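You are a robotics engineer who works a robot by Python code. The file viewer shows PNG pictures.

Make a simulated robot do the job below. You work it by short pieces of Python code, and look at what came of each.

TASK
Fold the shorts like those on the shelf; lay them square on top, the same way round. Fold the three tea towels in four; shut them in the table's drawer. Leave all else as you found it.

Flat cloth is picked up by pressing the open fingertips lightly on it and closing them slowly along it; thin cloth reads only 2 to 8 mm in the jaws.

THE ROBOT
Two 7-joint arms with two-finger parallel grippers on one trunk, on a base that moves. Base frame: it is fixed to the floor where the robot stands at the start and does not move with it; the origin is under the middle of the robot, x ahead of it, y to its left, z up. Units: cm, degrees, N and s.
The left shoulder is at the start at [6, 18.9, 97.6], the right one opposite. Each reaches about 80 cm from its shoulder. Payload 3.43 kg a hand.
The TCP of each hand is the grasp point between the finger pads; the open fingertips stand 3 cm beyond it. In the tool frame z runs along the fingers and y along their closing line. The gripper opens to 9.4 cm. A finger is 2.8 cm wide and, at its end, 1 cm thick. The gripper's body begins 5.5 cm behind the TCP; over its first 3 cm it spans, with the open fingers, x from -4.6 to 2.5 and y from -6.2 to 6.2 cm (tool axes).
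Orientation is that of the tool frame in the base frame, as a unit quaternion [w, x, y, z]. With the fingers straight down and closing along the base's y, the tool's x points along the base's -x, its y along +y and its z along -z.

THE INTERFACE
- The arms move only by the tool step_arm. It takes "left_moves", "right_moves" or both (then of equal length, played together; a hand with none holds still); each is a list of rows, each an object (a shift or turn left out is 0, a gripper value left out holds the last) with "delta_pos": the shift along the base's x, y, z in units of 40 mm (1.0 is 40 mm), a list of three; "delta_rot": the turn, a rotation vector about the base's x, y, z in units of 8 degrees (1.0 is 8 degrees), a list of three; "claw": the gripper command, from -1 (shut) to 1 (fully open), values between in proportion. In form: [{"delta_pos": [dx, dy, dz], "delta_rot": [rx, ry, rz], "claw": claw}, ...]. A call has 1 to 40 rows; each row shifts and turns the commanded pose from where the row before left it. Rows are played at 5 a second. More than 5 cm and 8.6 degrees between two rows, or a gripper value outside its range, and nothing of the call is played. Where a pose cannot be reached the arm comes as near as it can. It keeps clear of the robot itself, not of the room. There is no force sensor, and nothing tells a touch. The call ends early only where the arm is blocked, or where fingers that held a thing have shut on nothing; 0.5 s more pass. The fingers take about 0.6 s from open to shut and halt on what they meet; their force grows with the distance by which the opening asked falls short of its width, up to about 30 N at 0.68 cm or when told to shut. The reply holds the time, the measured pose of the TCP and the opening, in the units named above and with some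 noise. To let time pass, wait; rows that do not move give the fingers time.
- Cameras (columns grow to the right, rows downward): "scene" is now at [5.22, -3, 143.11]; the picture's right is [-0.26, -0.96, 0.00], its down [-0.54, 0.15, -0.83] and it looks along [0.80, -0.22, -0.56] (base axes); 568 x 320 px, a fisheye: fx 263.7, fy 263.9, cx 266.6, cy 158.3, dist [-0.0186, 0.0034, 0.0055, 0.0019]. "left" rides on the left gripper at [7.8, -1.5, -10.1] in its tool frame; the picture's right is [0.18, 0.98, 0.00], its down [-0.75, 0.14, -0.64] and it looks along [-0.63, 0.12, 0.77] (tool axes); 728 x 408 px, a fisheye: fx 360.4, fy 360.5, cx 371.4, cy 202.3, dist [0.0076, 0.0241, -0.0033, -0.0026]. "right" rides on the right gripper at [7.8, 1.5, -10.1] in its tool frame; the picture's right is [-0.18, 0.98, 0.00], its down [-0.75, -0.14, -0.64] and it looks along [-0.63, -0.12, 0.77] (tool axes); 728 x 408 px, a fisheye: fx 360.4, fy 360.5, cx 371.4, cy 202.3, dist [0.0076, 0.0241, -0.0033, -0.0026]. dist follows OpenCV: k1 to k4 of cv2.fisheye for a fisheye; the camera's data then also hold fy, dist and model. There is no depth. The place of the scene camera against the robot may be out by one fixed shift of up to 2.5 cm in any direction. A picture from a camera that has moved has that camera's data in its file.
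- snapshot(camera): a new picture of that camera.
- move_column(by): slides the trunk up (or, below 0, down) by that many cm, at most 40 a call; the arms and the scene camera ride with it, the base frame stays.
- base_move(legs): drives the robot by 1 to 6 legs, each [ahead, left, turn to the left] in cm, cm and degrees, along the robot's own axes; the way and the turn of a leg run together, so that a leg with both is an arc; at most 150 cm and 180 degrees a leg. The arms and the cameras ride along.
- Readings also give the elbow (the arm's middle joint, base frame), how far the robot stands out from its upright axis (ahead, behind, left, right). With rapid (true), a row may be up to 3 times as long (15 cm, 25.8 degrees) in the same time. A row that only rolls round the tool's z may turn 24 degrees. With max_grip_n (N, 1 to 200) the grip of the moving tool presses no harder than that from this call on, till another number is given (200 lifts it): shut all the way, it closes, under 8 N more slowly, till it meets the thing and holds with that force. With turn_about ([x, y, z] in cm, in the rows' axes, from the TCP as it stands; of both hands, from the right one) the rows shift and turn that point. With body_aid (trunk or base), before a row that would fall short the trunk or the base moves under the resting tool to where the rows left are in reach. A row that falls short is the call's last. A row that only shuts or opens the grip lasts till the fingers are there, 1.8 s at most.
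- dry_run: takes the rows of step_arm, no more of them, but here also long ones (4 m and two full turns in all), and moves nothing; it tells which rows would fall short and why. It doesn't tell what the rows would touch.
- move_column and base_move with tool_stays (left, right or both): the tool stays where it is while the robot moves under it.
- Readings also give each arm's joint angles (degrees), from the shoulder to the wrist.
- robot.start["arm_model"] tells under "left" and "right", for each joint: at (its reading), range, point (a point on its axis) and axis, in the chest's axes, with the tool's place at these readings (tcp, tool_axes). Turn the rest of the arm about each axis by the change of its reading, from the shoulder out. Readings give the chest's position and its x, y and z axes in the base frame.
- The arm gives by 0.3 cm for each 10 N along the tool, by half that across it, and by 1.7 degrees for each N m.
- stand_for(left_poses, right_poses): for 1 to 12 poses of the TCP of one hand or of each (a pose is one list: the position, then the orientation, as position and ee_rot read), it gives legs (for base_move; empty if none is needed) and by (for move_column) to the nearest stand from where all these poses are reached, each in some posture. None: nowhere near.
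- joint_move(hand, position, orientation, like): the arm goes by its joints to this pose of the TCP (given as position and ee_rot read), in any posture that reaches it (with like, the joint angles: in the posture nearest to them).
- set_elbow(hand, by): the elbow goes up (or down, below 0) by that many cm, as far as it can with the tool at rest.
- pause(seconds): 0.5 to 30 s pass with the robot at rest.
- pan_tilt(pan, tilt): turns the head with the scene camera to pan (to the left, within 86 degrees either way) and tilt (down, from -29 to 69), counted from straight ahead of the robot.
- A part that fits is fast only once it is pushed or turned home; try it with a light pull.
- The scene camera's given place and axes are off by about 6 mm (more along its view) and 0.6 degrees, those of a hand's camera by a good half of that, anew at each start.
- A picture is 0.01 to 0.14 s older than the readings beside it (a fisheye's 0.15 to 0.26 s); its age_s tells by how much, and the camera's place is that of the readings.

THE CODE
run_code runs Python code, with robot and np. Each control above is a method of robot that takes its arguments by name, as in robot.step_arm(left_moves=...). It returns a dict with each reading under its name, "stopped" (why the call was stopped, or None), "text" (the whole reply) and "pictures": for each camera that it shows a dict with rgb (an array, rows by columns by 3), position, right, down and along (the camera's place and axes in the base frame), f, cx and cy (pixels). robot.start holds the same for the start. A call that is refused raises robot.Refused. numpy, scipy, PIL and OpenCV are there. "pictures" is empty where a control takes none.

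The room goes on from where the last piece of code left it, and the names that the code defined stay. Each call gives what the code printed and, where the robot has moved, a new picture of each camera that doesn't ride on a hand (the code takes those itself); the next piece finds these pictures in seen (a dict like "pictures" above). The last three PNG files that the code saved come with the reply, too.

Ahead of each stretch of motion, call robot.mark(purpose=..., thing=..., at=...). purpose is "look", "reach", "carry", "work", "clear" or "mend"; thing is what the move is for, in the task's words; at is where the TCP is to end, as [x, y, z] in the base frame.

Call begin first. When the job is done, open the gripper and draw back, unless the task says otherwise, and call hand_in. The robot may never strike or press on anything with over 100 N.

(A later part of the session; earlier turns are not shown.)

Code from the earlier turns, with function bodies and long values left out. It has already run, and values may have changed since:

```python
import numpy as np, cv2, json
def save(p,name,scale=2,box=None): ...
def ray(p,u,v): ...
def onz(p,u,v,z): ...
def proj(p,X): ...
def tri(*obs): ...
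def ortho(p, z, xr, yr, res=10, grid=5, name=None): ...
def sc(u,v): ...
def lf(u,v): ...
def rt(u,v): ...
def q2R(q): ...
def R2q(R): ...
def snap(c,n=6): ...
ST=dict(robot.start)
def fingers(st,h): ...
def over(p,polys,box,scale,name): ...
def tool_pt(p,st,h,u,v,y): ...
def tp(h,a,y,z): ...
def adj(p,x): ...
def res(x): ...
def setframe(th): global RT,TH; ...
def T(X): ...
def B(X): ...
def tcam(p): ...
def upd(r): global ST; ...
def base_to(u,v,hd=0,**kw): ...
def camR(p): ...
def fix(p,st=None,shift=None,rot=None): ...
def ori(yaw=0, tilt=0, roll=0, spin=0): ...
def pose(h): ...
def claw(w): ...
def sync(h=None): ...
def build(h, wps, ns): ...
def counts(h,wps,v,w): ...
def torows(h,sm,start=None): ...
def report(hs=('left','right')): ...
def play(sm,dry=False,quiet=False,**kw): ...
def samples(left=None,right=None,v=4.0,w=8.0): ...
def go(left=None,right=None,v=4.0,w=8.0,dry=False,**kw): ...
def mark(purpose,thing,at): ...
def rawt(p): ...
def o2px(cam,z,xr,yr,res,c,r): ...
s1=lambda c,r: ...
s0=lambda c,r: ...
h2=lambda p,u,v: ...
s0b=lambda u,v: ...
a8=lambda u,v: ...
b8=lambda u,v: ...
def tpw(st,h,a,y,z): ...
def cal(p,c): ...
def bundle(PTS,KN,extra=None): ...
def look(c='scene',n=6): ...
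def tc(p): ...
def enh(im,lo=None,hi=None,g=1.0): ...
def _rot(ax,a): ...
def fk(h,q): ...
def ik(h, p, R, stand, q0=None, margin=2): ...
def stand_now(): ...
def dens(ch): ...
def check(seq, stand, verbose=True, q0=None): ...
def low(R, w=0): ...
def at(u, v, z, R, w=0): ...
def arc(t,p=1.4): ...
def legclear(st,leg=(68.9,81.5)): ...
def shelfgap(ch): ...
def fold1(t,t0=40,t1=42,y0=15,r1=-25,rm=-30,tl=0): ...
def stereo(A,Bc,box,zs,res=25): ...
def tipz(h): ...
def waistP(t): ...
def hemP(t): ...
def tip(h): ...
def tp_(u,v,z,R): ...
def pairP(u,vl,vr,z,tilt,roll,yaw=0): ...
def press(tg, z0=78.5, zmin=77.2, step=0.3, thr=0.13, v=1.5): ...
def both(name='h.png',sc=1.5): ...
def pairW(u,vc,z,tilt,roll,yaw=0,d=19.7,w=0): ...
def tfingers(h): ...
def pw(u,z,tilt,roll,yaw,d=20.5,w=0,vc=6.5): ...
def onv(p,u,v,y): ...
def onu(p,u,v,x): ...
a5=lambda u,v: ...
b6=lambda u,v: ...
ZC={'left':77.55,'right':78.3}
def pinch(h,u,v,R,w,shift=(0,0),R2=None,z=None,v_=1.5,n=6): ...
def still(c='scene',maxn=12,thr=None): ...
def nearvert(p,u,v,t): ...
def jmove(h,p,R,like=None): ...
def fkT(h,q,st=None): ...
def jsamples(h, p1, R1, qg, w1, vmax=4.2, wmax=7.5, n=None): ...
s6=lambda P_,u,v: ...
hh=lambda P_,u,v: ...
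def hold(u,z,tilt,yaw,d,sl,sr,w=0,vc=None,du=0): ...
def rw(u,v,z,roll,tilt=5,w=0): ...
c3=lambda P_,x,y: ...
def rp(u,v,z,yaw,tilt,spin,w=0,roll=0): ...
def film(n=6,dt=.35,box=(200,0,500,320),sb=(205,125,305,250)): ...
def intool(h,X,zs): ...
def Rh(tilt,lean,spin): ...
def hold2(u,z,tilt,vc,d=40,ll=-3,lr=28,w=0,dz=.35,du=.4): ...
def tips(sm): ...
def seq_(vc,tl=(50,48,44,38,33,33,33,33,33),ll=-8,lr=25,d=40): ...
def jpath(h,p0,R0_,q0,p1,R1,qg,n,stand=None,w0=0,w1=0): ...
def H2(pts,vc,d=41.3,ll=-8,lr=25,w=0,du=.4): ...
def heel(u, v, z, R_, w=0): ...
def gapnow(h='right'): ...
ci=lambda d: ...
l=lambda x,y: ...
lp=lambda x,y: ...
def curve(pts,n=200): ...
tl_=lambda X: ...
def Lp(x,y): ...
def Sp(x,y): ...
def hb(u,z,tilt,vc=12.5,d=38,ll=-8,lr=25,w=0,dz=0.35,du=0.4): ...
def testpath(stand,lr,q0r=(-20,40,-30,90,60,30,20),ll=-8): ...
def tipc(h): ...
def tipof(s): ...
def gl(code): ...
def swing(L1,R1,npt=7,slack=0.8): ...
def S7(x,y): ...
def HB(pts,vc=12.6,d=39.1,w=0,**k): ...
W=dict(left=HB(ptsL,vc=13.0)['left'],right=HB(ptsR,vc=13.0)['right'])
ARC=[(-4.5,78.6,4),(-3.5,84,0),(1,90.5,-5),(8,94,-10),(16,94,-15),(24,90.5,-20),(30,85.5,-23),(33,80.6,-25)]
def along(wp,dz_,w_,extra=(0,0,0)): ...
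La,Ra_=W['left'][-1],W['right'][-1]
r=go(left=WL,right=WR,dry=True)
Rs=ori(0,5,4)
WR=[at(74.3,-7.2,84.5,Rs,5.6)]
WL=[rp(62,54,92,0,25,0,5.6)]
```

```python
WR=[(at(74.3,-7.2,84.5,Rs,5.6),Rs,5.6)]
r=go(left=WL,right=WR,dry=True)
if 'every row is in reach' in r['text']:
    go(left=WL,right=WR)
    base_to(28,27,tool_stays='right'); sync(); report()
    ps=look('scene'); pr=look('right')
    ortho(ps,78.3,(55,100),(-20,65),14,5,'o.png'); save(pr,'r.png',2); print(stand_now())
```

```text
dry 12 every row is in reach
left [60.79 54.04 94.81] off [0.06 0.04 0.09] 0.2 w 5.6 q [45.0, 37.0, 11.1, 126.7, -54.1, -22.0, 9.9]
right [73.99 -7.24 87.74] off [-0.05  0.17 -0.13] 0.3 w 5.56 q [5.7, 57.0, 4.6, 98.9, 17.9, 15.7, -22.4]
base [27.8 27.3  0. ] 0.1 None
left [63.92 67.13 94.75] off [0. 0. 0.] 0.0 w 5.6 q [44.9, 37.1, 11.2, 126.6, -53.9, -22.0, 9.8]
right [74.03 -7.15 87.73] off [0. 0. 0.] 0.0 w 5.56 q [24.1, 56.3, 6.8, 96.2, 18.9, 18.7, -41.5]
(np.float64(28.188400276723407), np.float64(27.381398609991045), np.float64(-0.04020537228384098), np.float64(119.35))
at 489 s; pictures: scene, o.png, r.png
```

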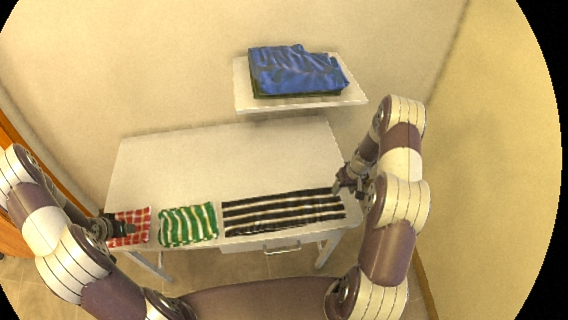

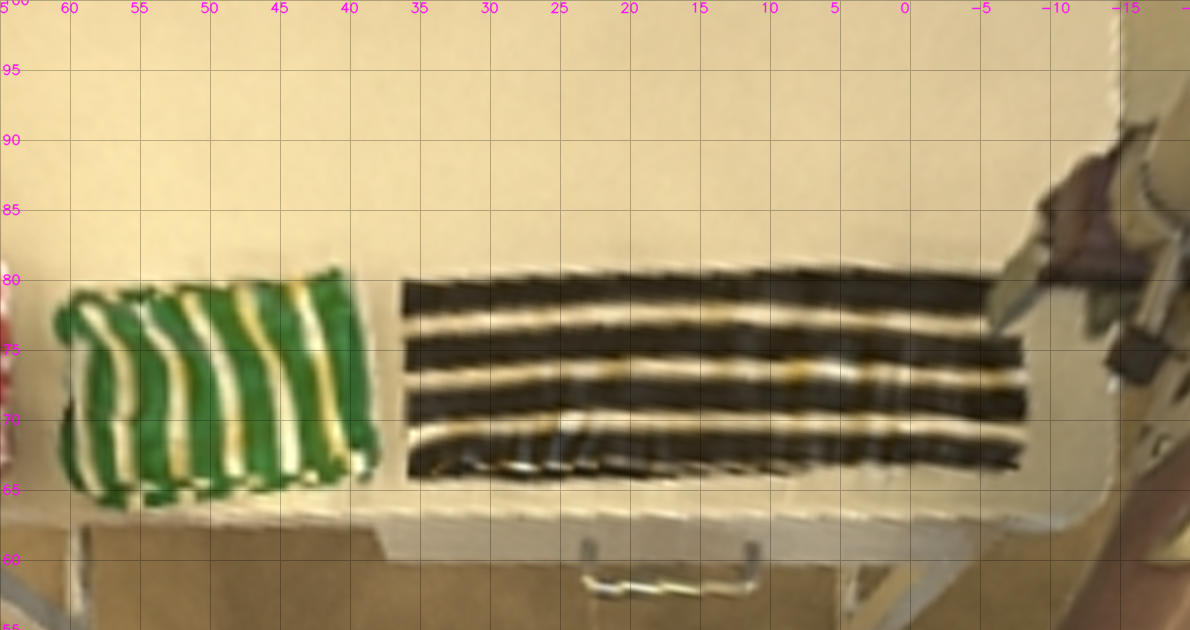

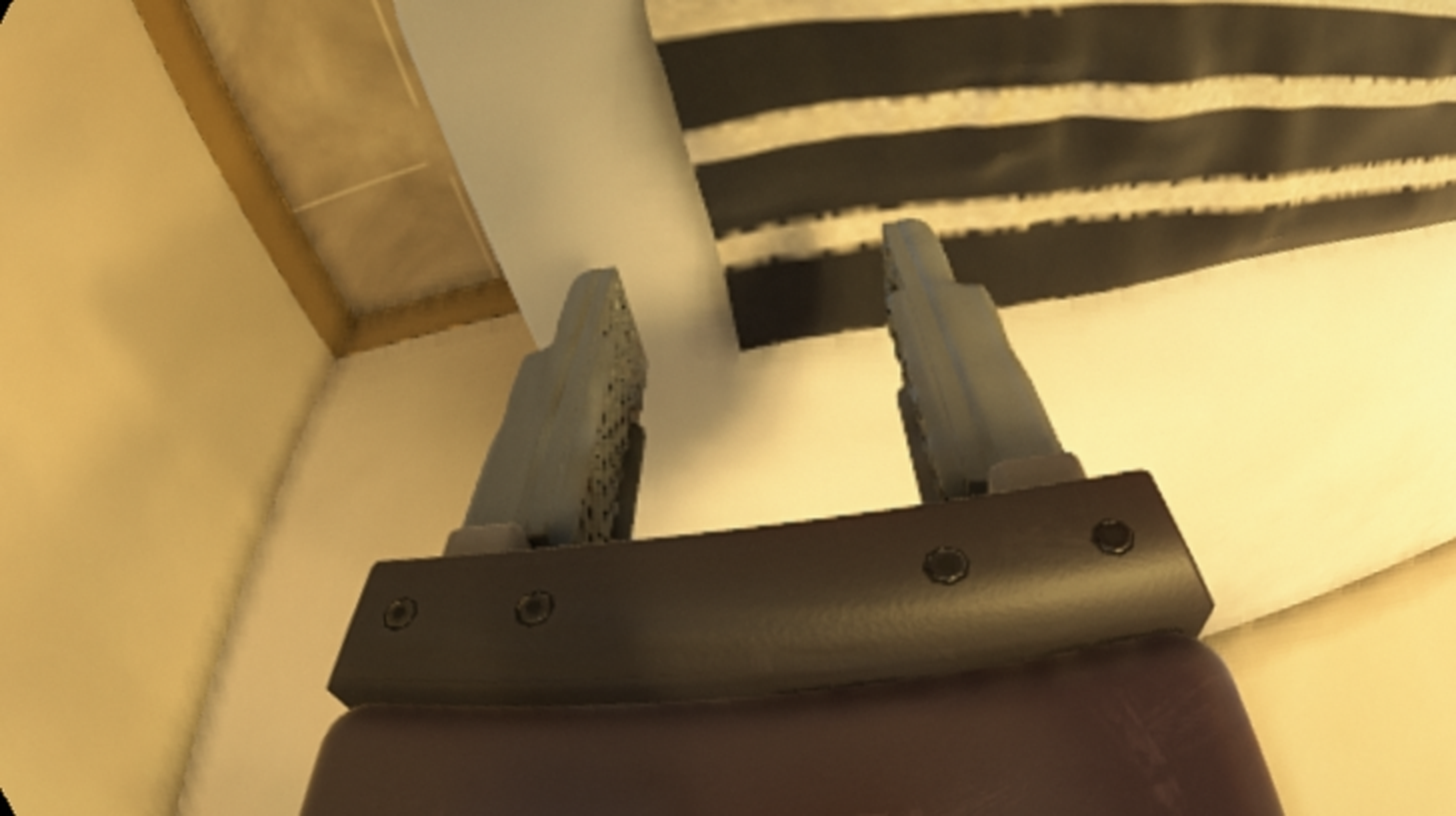

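```python
for px in [(645,0),(660,45),(690,150),(722,250),(740,350),(1000,305)]:
    print(px,np.round(onz(*hh(pr,*px),78.6),2))
print(tip('right'), ZC)
```

```text
(645, 0) [68.74 -8.17 78.6 ]
(660, 45) [70.02 -8.08 78.6 ]
(690, 150) [73.17 -8.   78.6 ]
(722, 250) [76.63 -7.79 78.6 ]
(740, 350) [80.64 -8.   78.6 ]
(1000, 305) [80.83  1.18 78.6 ]
[74.28860183 -6.92750712 84.74923212] {'left': 77.55, 'right': 78.3}
at 489 s; pictures: none, as the robot has not moved
```

```python
zz=press({'right':(73.9,-7.2,Rs,5.6)},z0=78.7,zmin=77.6)
print(zz, tip('right')); pr=look('right',3); save(pr,'r.png',2)
```

```text
right 78.7 78.67 [-0.02 -0.05 -0.02] | 
right 78.4 78.35 [-0.01 -0.02 -0.04] | 
right 78.1 78.25 [-0.04 -0.06  0.14] | 
{'right': 78.10000000000001} [73.8675007  -7.27307312 78.62830143]
at 492 s; pictures: scene, r.png
```

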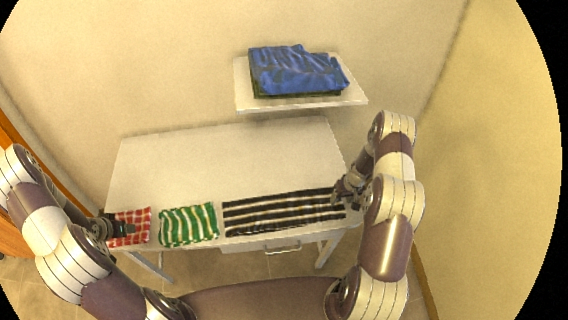

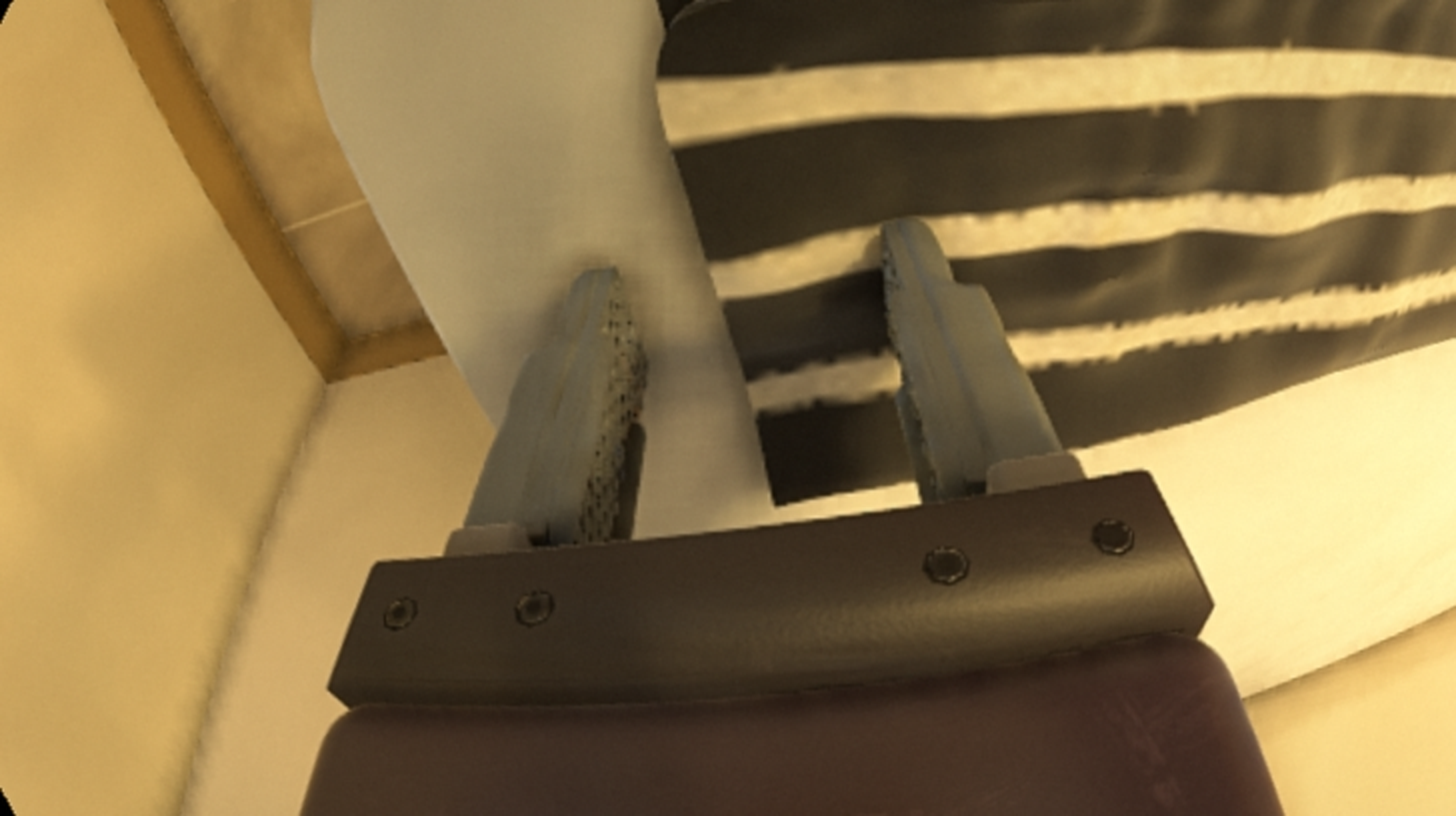

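```python
pinch('right',73.9,-7.2,Rs,5.6,shift=(0,2.2),z=77.9)
report()
mark('work','black tea towel',(73.9,33,80.6))
if ST['right_gripper_width']>0.1:
    go(right=[rw(73.9,-4.2,84,0)],v=2)
pr=look('right',3); ps=look('scene',3); save(pr,'r.png',2); save(ps,'s.png',8,(250,150,400,250))
```

```text
left [63.88 67.11 94.75] off [-0.04 -0.02  0.  ] 0.0 w 5.6 q [44.9, 37.1, 11.2, 126.5, -53.8, -22.0, 9.7]
right [73.6  -7.47 81.61] off [-0.04 -0.06  0.14] 0.4 w 5.56 q [24.5, 64.8, 9.6, 89.4, 23.2, 14.3, -46.6]
right [73.6  -4.28 87.02] off [-0.04 -0.08  0.03] 0.3 w 0.0 q [18.6, 55.5, 7.6, 100.4, 8.9, 12.0, -27.5]
at 493 s; pictures: scene, r.png, s.png
```

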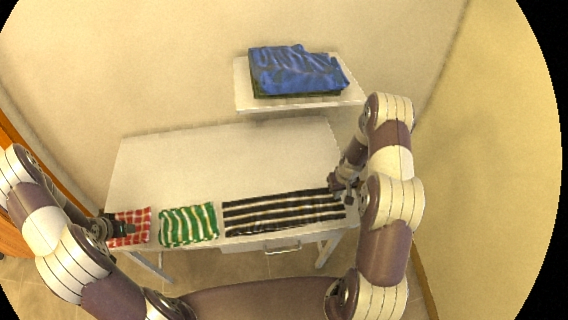

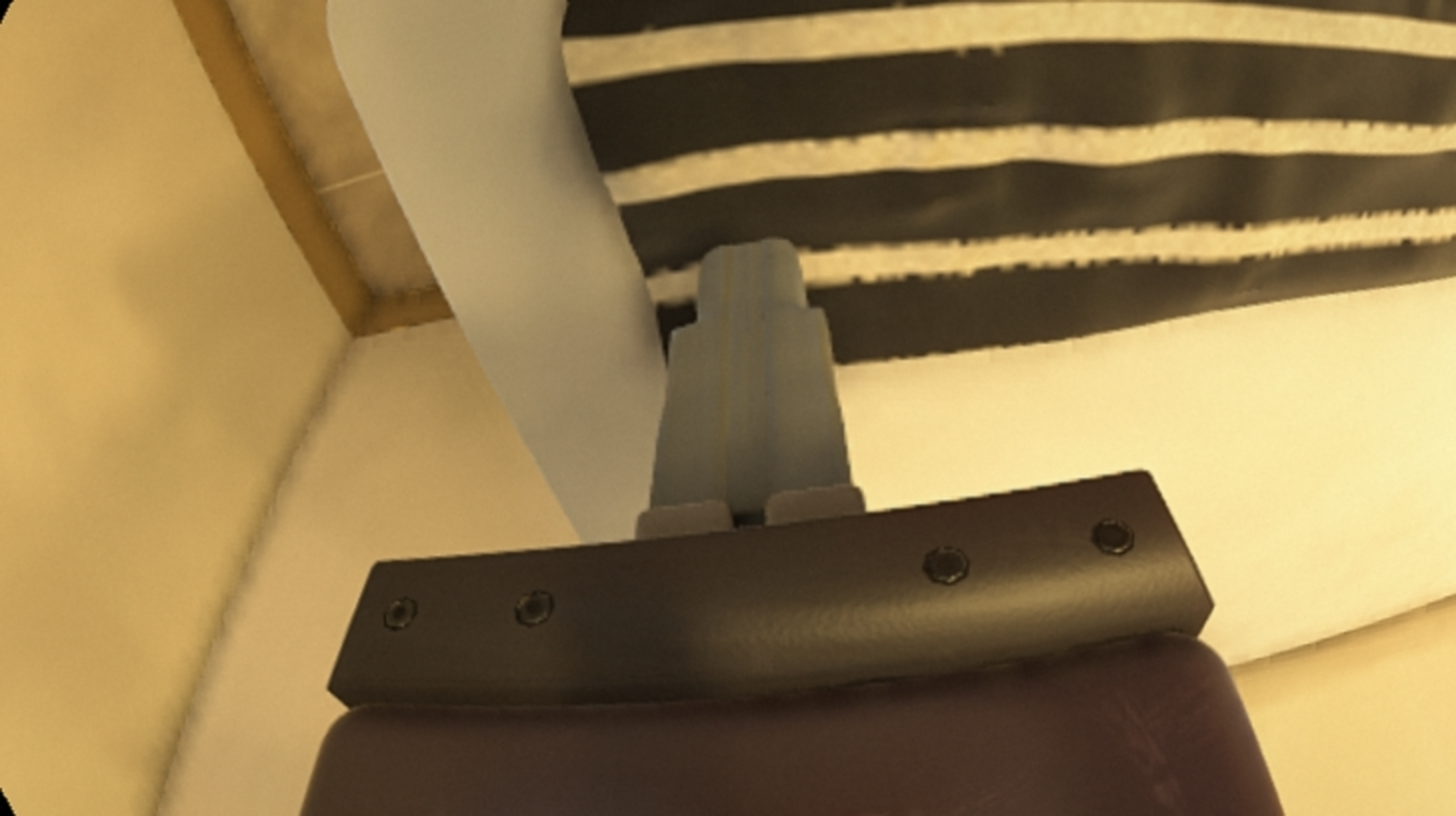

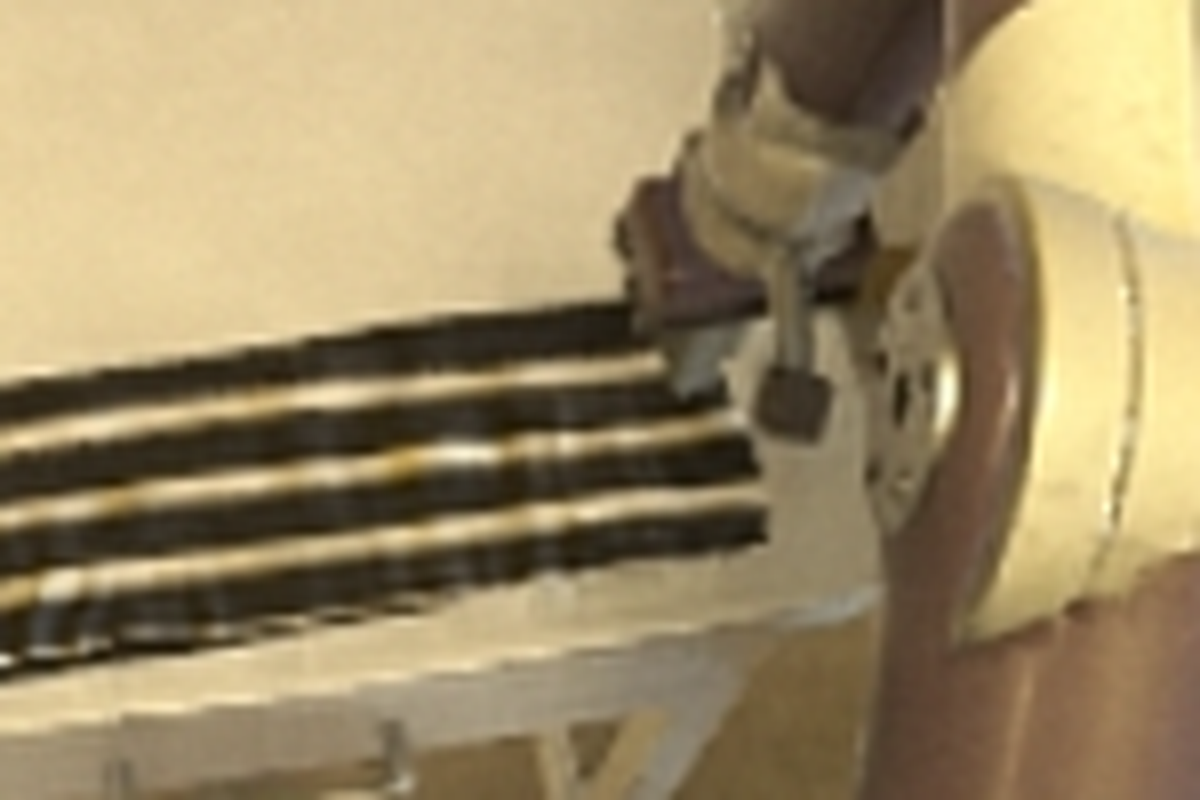

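```python
PW=pinch('right',73.9,-7.2,Rs,5.6,shift=(0,2.2),z=77.9)
for w_ in PW: print(np.round(w_[0],2),w_[2:])
for px in [(563,40),(600,170),(650,280)]: print(px,np.round(onz(*hh(pr,*px),78.6),2))
```

```text
[73.64 -7.41 81.27] (5.6, 1.5)
[73.64 -5.21 81.09] (0.4, None, 6)
Traceback (most recent call last):
  File "code233", line 2, in <module>
    for w_ in PW: print(np.round(w_[0],2),w_[2:])
                        ~~~~~~~~^^^^^^^^^
TypeError: unsupported operand type(s) for *: 'NoneType' and 'float'
at 493 s; pictures: none, as the robot has not moved
```

```python
print([ (None if w_[0] is None else np.round(w_[0],2),w_[2:]) for w_ in PW])
for px in [(563,40),(600,170),(650,280)]: print(px,np.round(onz(*hh(pr,*px),78.6),2))
mark('mend','right end of the black tea towel',(73.9,-5,78.3))
go(right=[(at(73.9,-7.2,80.8,Rs,5.6),Rs,5.6,2.0,3),PW[0]])
go(right=PW[1:])
pr=look('right',3); save(pr,'r.png',2)
```

```text
[(array([73.64, -7.41, 81.27]), (5.6, 1.5)), (array([73.64, -5.21, 81.09]), (0.4, None, 6)), (None, (0, None, 1))]
(563, 40) [68.72 -8.16 78.6 ]
(600, 170) [72.55 -8.25 78.6 ]
(650, 280) [76.44 -7.82 78.6 ]
right [73.65 -7.48 81.63] off [ 0.02 -0.07  0.36] 0.5 w 5.53 q [24.5, 64.8, 10.1, 88.9, 23.0, 14.1, -46.6]
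right [73.68 -5.43 81.52] off [ 0.04 -0.23  0.43] 0.1 w 0.38 q [21.8, 63.9, 11.0, 90.1, 25.0, 13.0, -45.9]
at 501 s; pictures: scene, r.png
```

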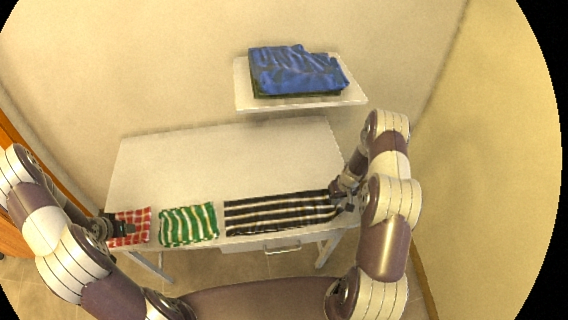

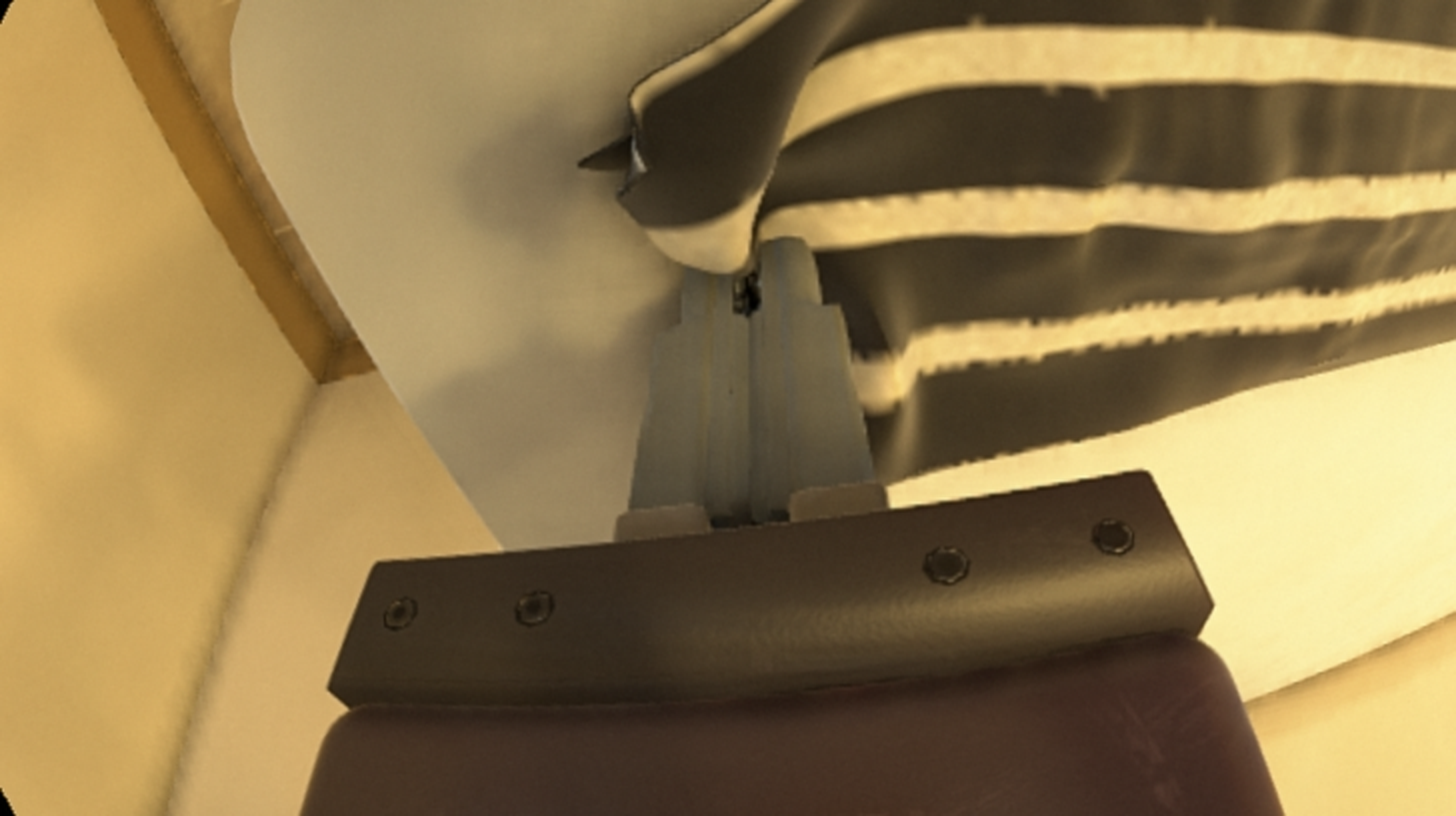

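```python
mark('work','black tea towel',(73.4,32,80.8))
ARC=[(73.9,-4.3,83,0),(73.9,0,89.5,-5),(73.8,7.5,93.3,-10),(73.7,15.5,93.6,-15),(73.6,23,90.5,-20),(73.5,28.5,86,-23),(73.4,31.5,81.3,-25)]
WR=[rw(*a_) for a_ in ARC]
r=go(right=WR,v=2.6,dry=True)
if 'every row is in reach' in r['text']:
    go(right=WR,v=2.6)
    pr=look('right',4); ps=look('scene'); save(pr,'r.png',2); ortho(ps,78.5,(55,100),(-5,70),14,5,'o.png'); print(tip('right'))
```

```text
dry 24 every row is in reach
right [73.15 32.67 83.93] off [ 0.01 -0.1  -0.08] 0.2 w 0.24 q [-41.3, 74.2, 5.9, 65.7, -28.5, 51.0, 61.6]
[73.40199901 31.4087322  81.21776656]
at 507 s; pictures: scene, r.png, o.png
```

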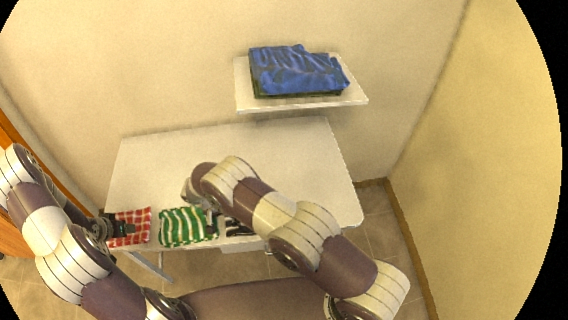

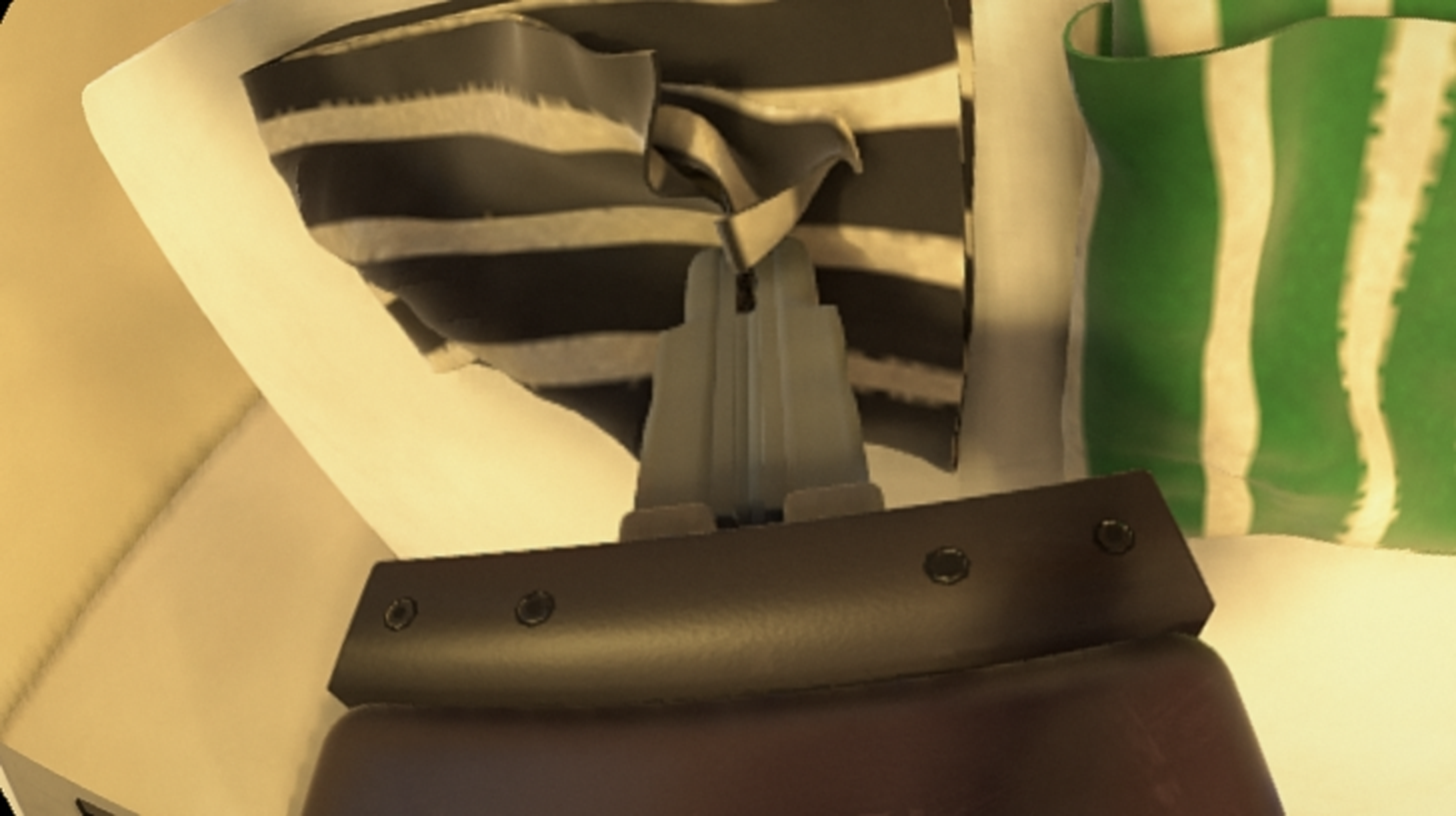

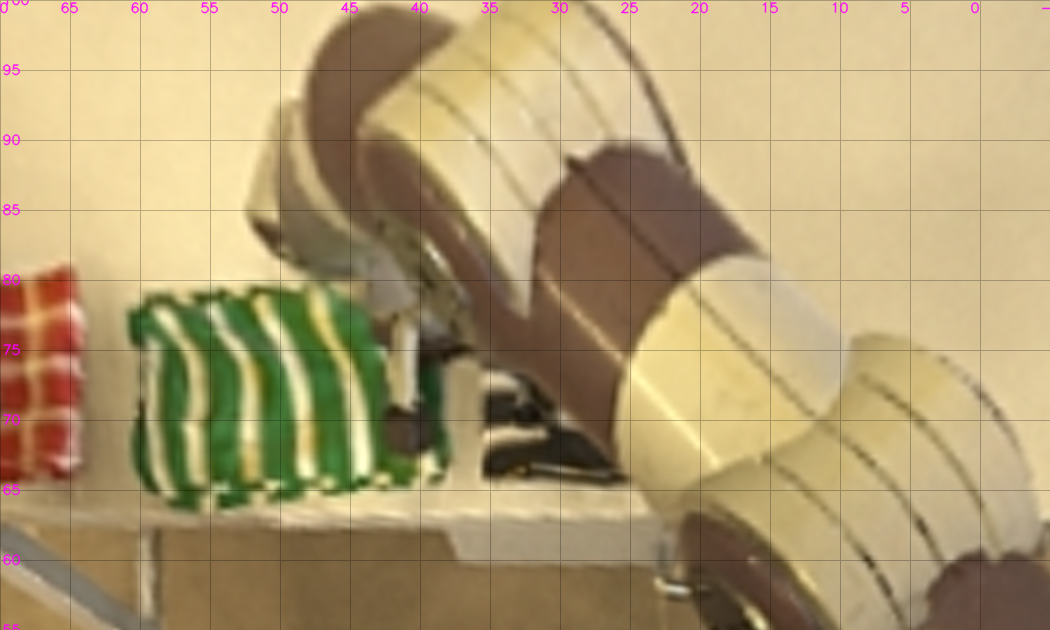

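```python
for n_,px,z_ in [('left edge',(970,30),78.5),('left edge',(968,250),78.5),('left far',(955,470),78.5),('loop near',(243,75),78.8),('loop mid',(310,235),80),('loop far',(437,372),78.5),('top near',(520,20),80.5),('corner A',(652,52),82),('corner B',(858,165),81.5),('far edge',(620,440),80),('bottom near',(450,2),78.4)]:
    print(n_,np.round(onz(*hh(pr,*px),z_),1))
save(pr,'r.png',4,(100,0,500,250))
```

```text
left edge [68.3 35.6 78.5]
left edge [73.4 35.5 78.5]
left far [81.1 35.3 78.5]
loop near [66.7 10.8 78.8]
loop mid [73.2 12.  80. ]
loop far [81.7 12.9 78.5]
top near [66.9 26.8 80.5]
corner A [67.5 30.9 82. ]
corner B [69.8 34.1 81.5]
far edge [81.3 24.2 80. ]
bottom near [66.5 22.6 78.4]
at 507 s; pictures: r.png
```

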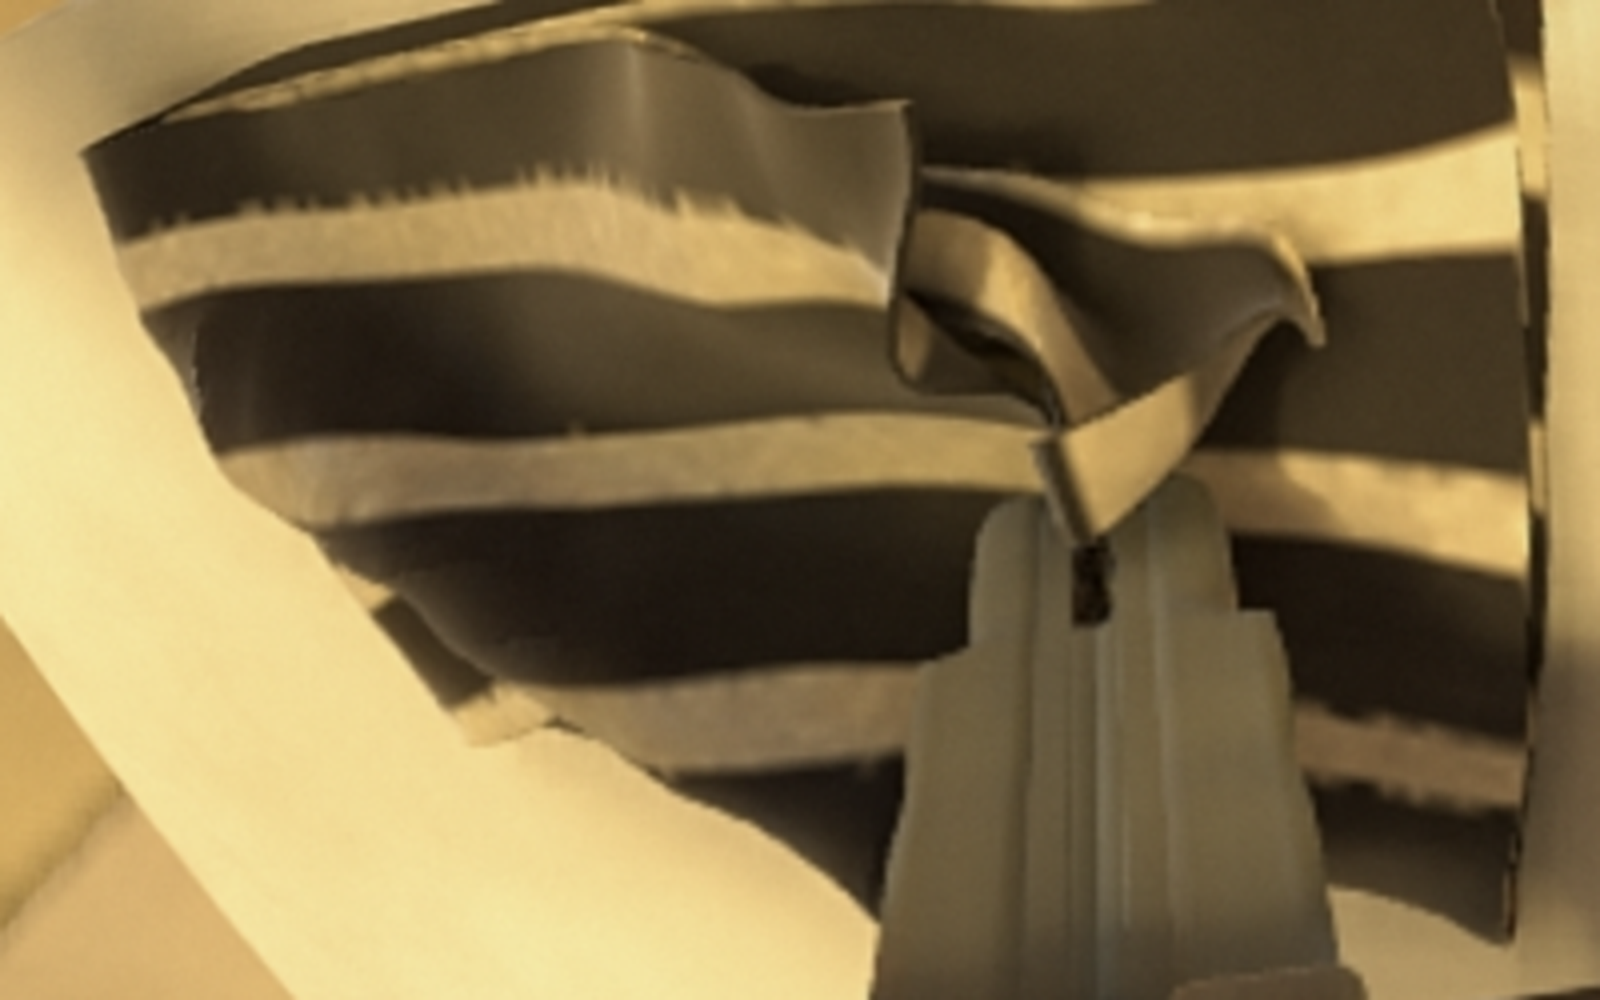

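```python
WR=[rw(73.2,33.3,80.4,-25)+(1.2,2),rw(73.2,33.8,80.5,-25,5,1.6)+(1.0,2),rw(73.2,35.3,81.4,-24,5,1.8)+(1.0,2),rw(72.5,36.0,87,-15,10,3)+(2.5,3)]
r=go(right=WR,dry=True)
if 'every row is in reach' in r['text']:
    go(right=WR[:1]); mark('clear','black tea towel',(72.5,36,87)); go(right=WR[1:])
    pr=look('right',4); save(pr,'r.png',2)
```

```text
dry 9 every row is in reach
right [72.92 34.47 83.12] off [-0.02 -0.09  0.01] 0.2 w 0.24 q [-43.0, 77.9, 4.3, 61.1, -26.9, 53.6, 61.3]
right [71.94 36.73 89.87] off [-0.04 -0.04  0.02] 0.2 w 3.04 q [-44.3, 65.6, -2.6, 84.1, -28.5, 39.5, 66.1]
at 510 s; pictures: scene, r.png
```

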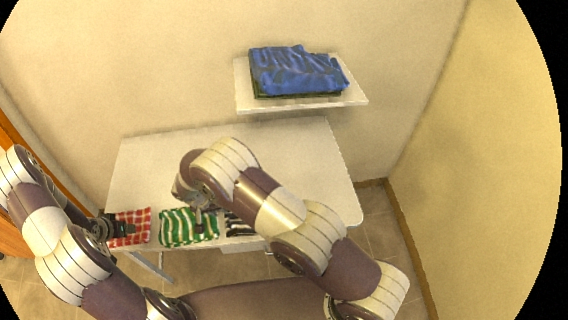

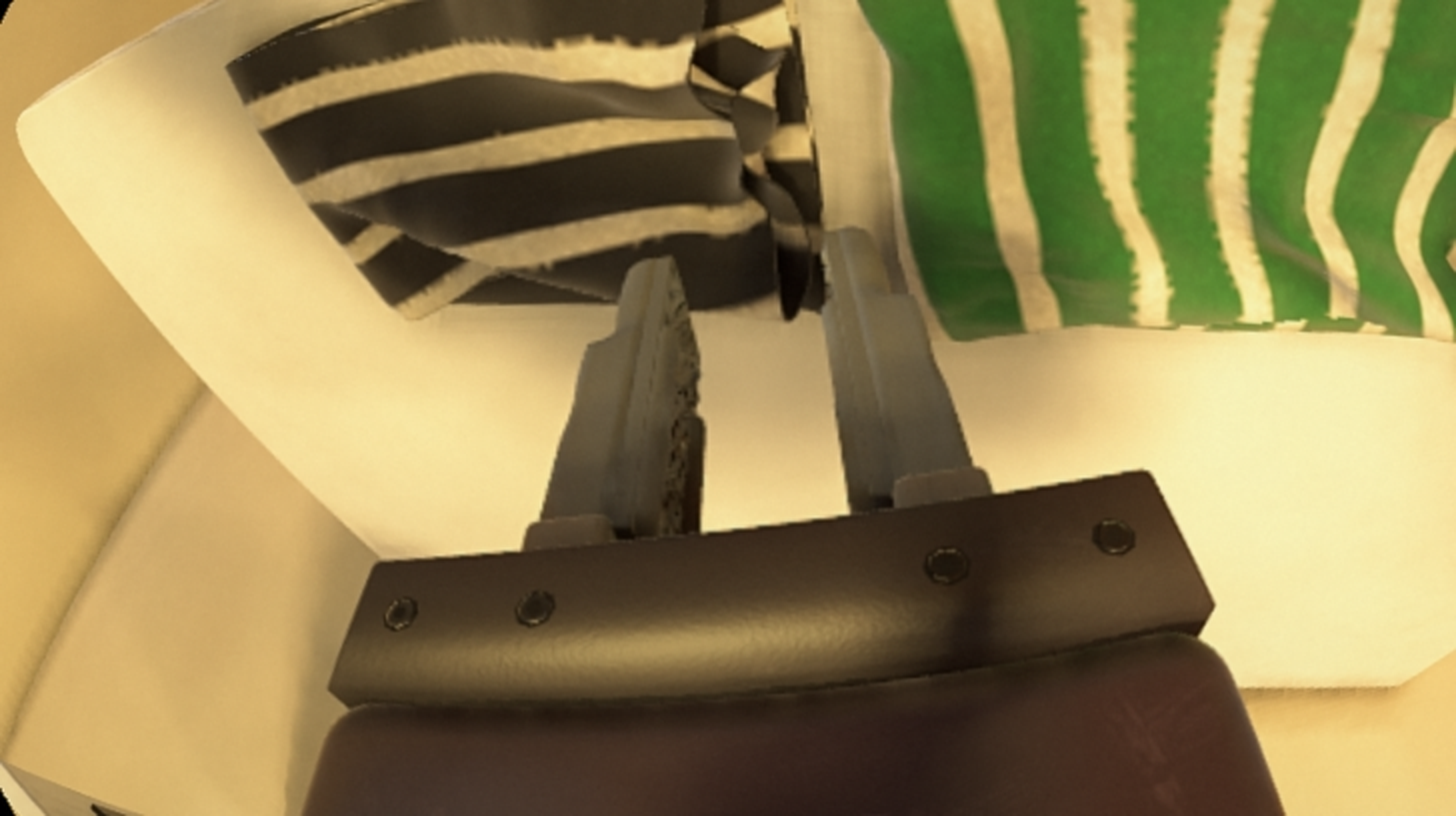

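```python
pr=look('right'); save(pr,'r.png',4,(90,0,480,200)); ortho(pr,79.5,(60,88),(5,62),22,5,'o.png')
pl=look('left'); save(pl,'l.png',2)
```

```text
at 510 s; pictures: r.png, o.png, l.png
```

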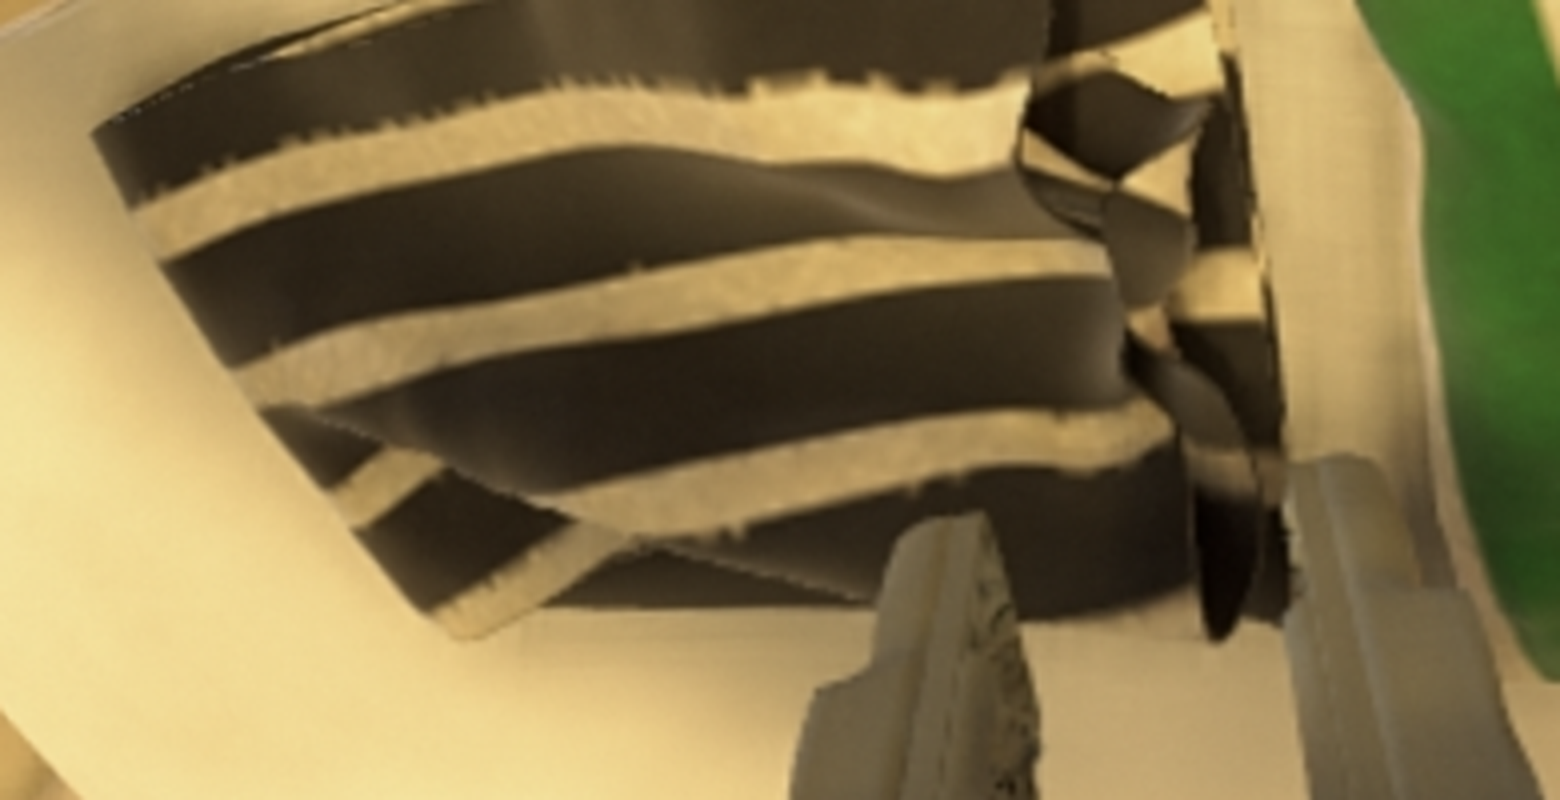

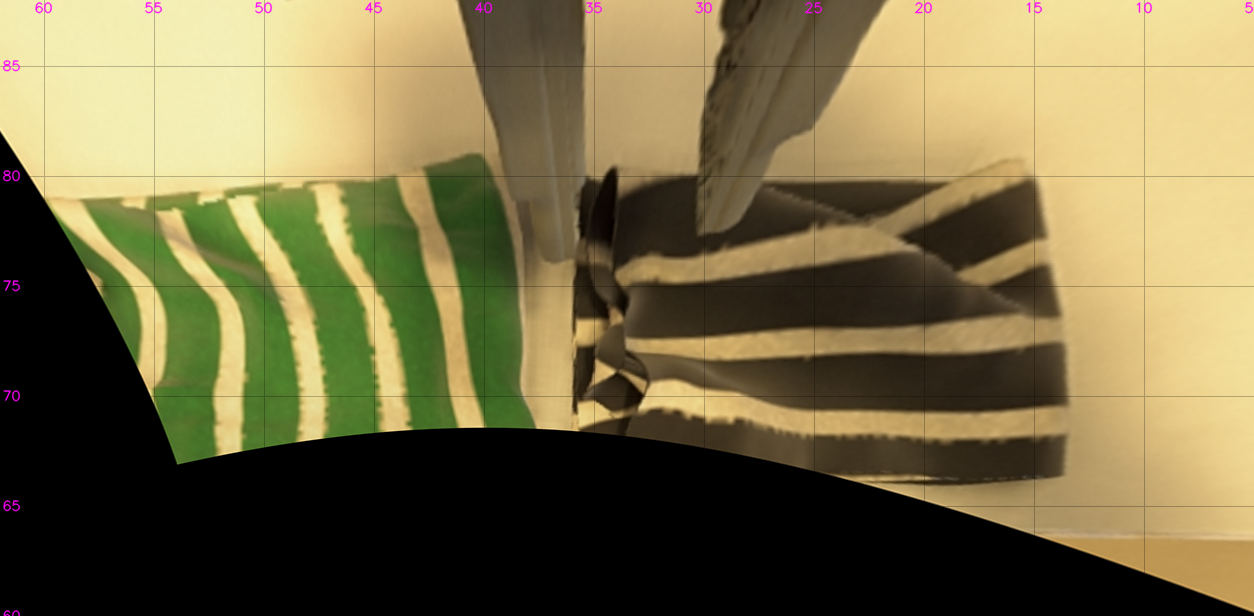

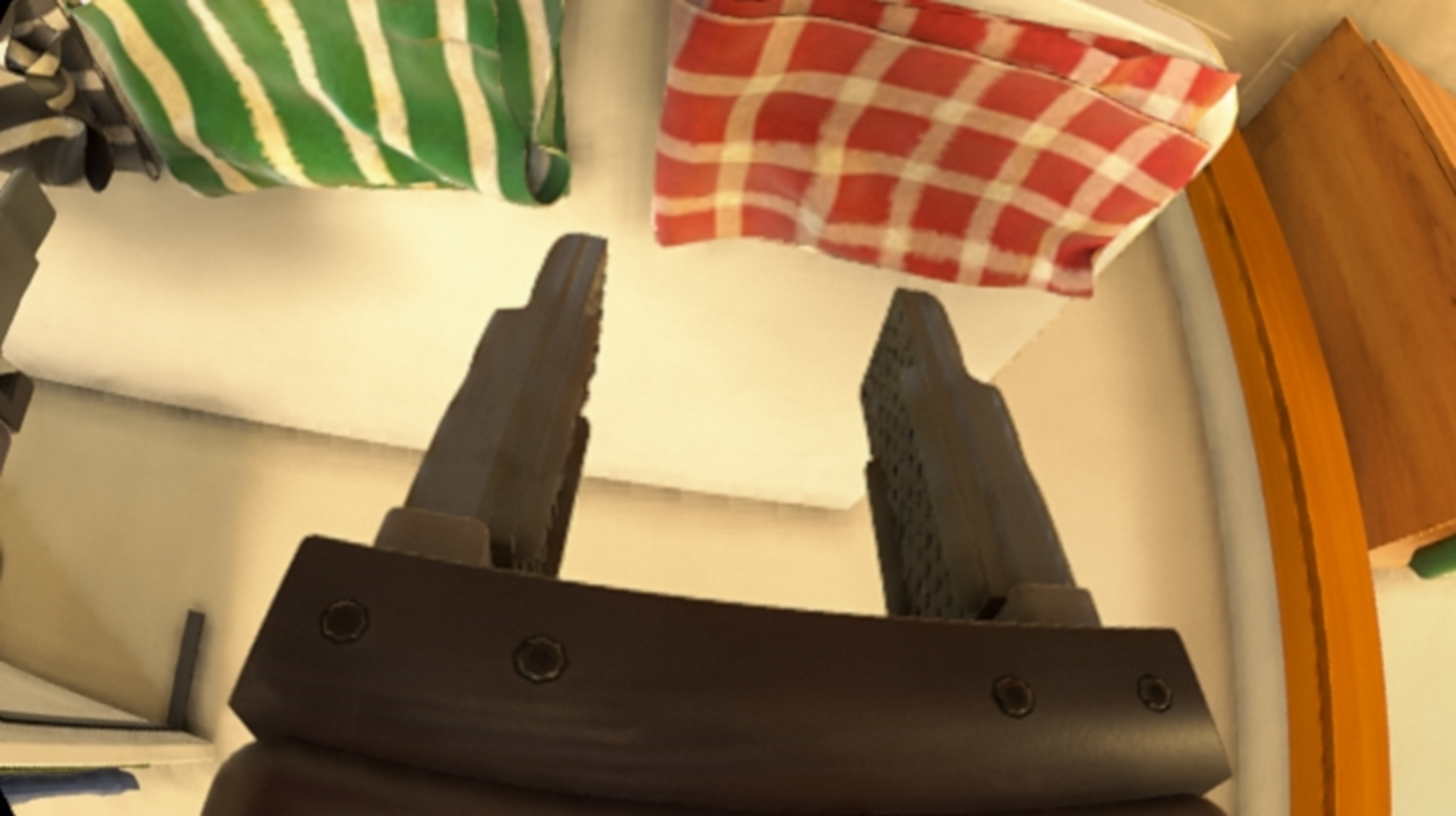

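```python
def hp(u,v,z,tilt,lean,spin,w):
    R=Rh(tilt,lean,spin); return (np.array([u,v,z])-3*R.as_matrix()[:,2],R,w)
st_=(15,27.4,0,119.4)
for spin in (-90,90):
  for q0_ in ([0,60,0,80,0,-60,0.],[0,60,0,80,-30,-60,90.],[0,60,0,80,30,-60,-90.]):
    qr=np.array(q0_); out=[]
    for u_ in (56,62.7,52,42,33):
        w_=hp(u_,16,68.7,68,18,spin,3); qr,er,ch=ik('right',w_[0],w_[1],st_,qr); out.append((np.round(qr).astype(int).tolist(),round(er,1)))
    print(spin,out[1],out[3],out[4]); 
print(np.round(ch,0))
ps=look('scene'); save(ps,'s.png',2)
```

```text
-90 ([-1, 103, 22, 73, -17, -87, -89], 0.0) ([-20, 106, 57, 61, 0, -113, -83], 0.1) ([2, 112, 78, 35, -21, -112, -99], 0.0)
-90 ([-1, 100, 28, 68, -17, -86, -88], 0.0) ([-22, 106, 57, 61, 2, -113, -81], 0.1) ([2, 112, 78, 35, -21, -112, -99], 0.0)
-90 ([-1, 104, 21, 74, -17, -87, -89], 0.0) ([-19, 106, 57, 61, 0, -113, -83], 0.1) ([2, 113, 76, 37, -21, -113, -99], 0.0)
90 ([-1, 104, 21, 74, -17, -87, 91], 0.0) ([-18, 106, 57, 61, -1, -113, 96], 0.1) ([1, 113, 76, 38, -21, -113, 81], 0.0)
90 ([-1, 104, 20, 75, -17, -87, 91], 0.0) ([-18, 106, 57, 61, -1, -113, 96], 0.1) ([1, 113, 76, 38, -21, -113, 81], 0.0)
90 ([-1, 101, 28, 69, -17, -86, 92], 0.0) ([-21, 106, 57, 61, 1, -113, 98], 0.1) ([1, 112, 78, 35, -21, -112, 81], 0.0)
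[[ 21.   9. 119.]
 [ 36.   8. 113.]
 [ 29.   8.  98.]
 [ 25.   8.  90.]
 [ 12.   9.  77.]
 [ 18.  11.  75.]
 [ 30.  15.  70.]
 [ 33.  16.  69.]]
at 510 s; pictures: s.png
```

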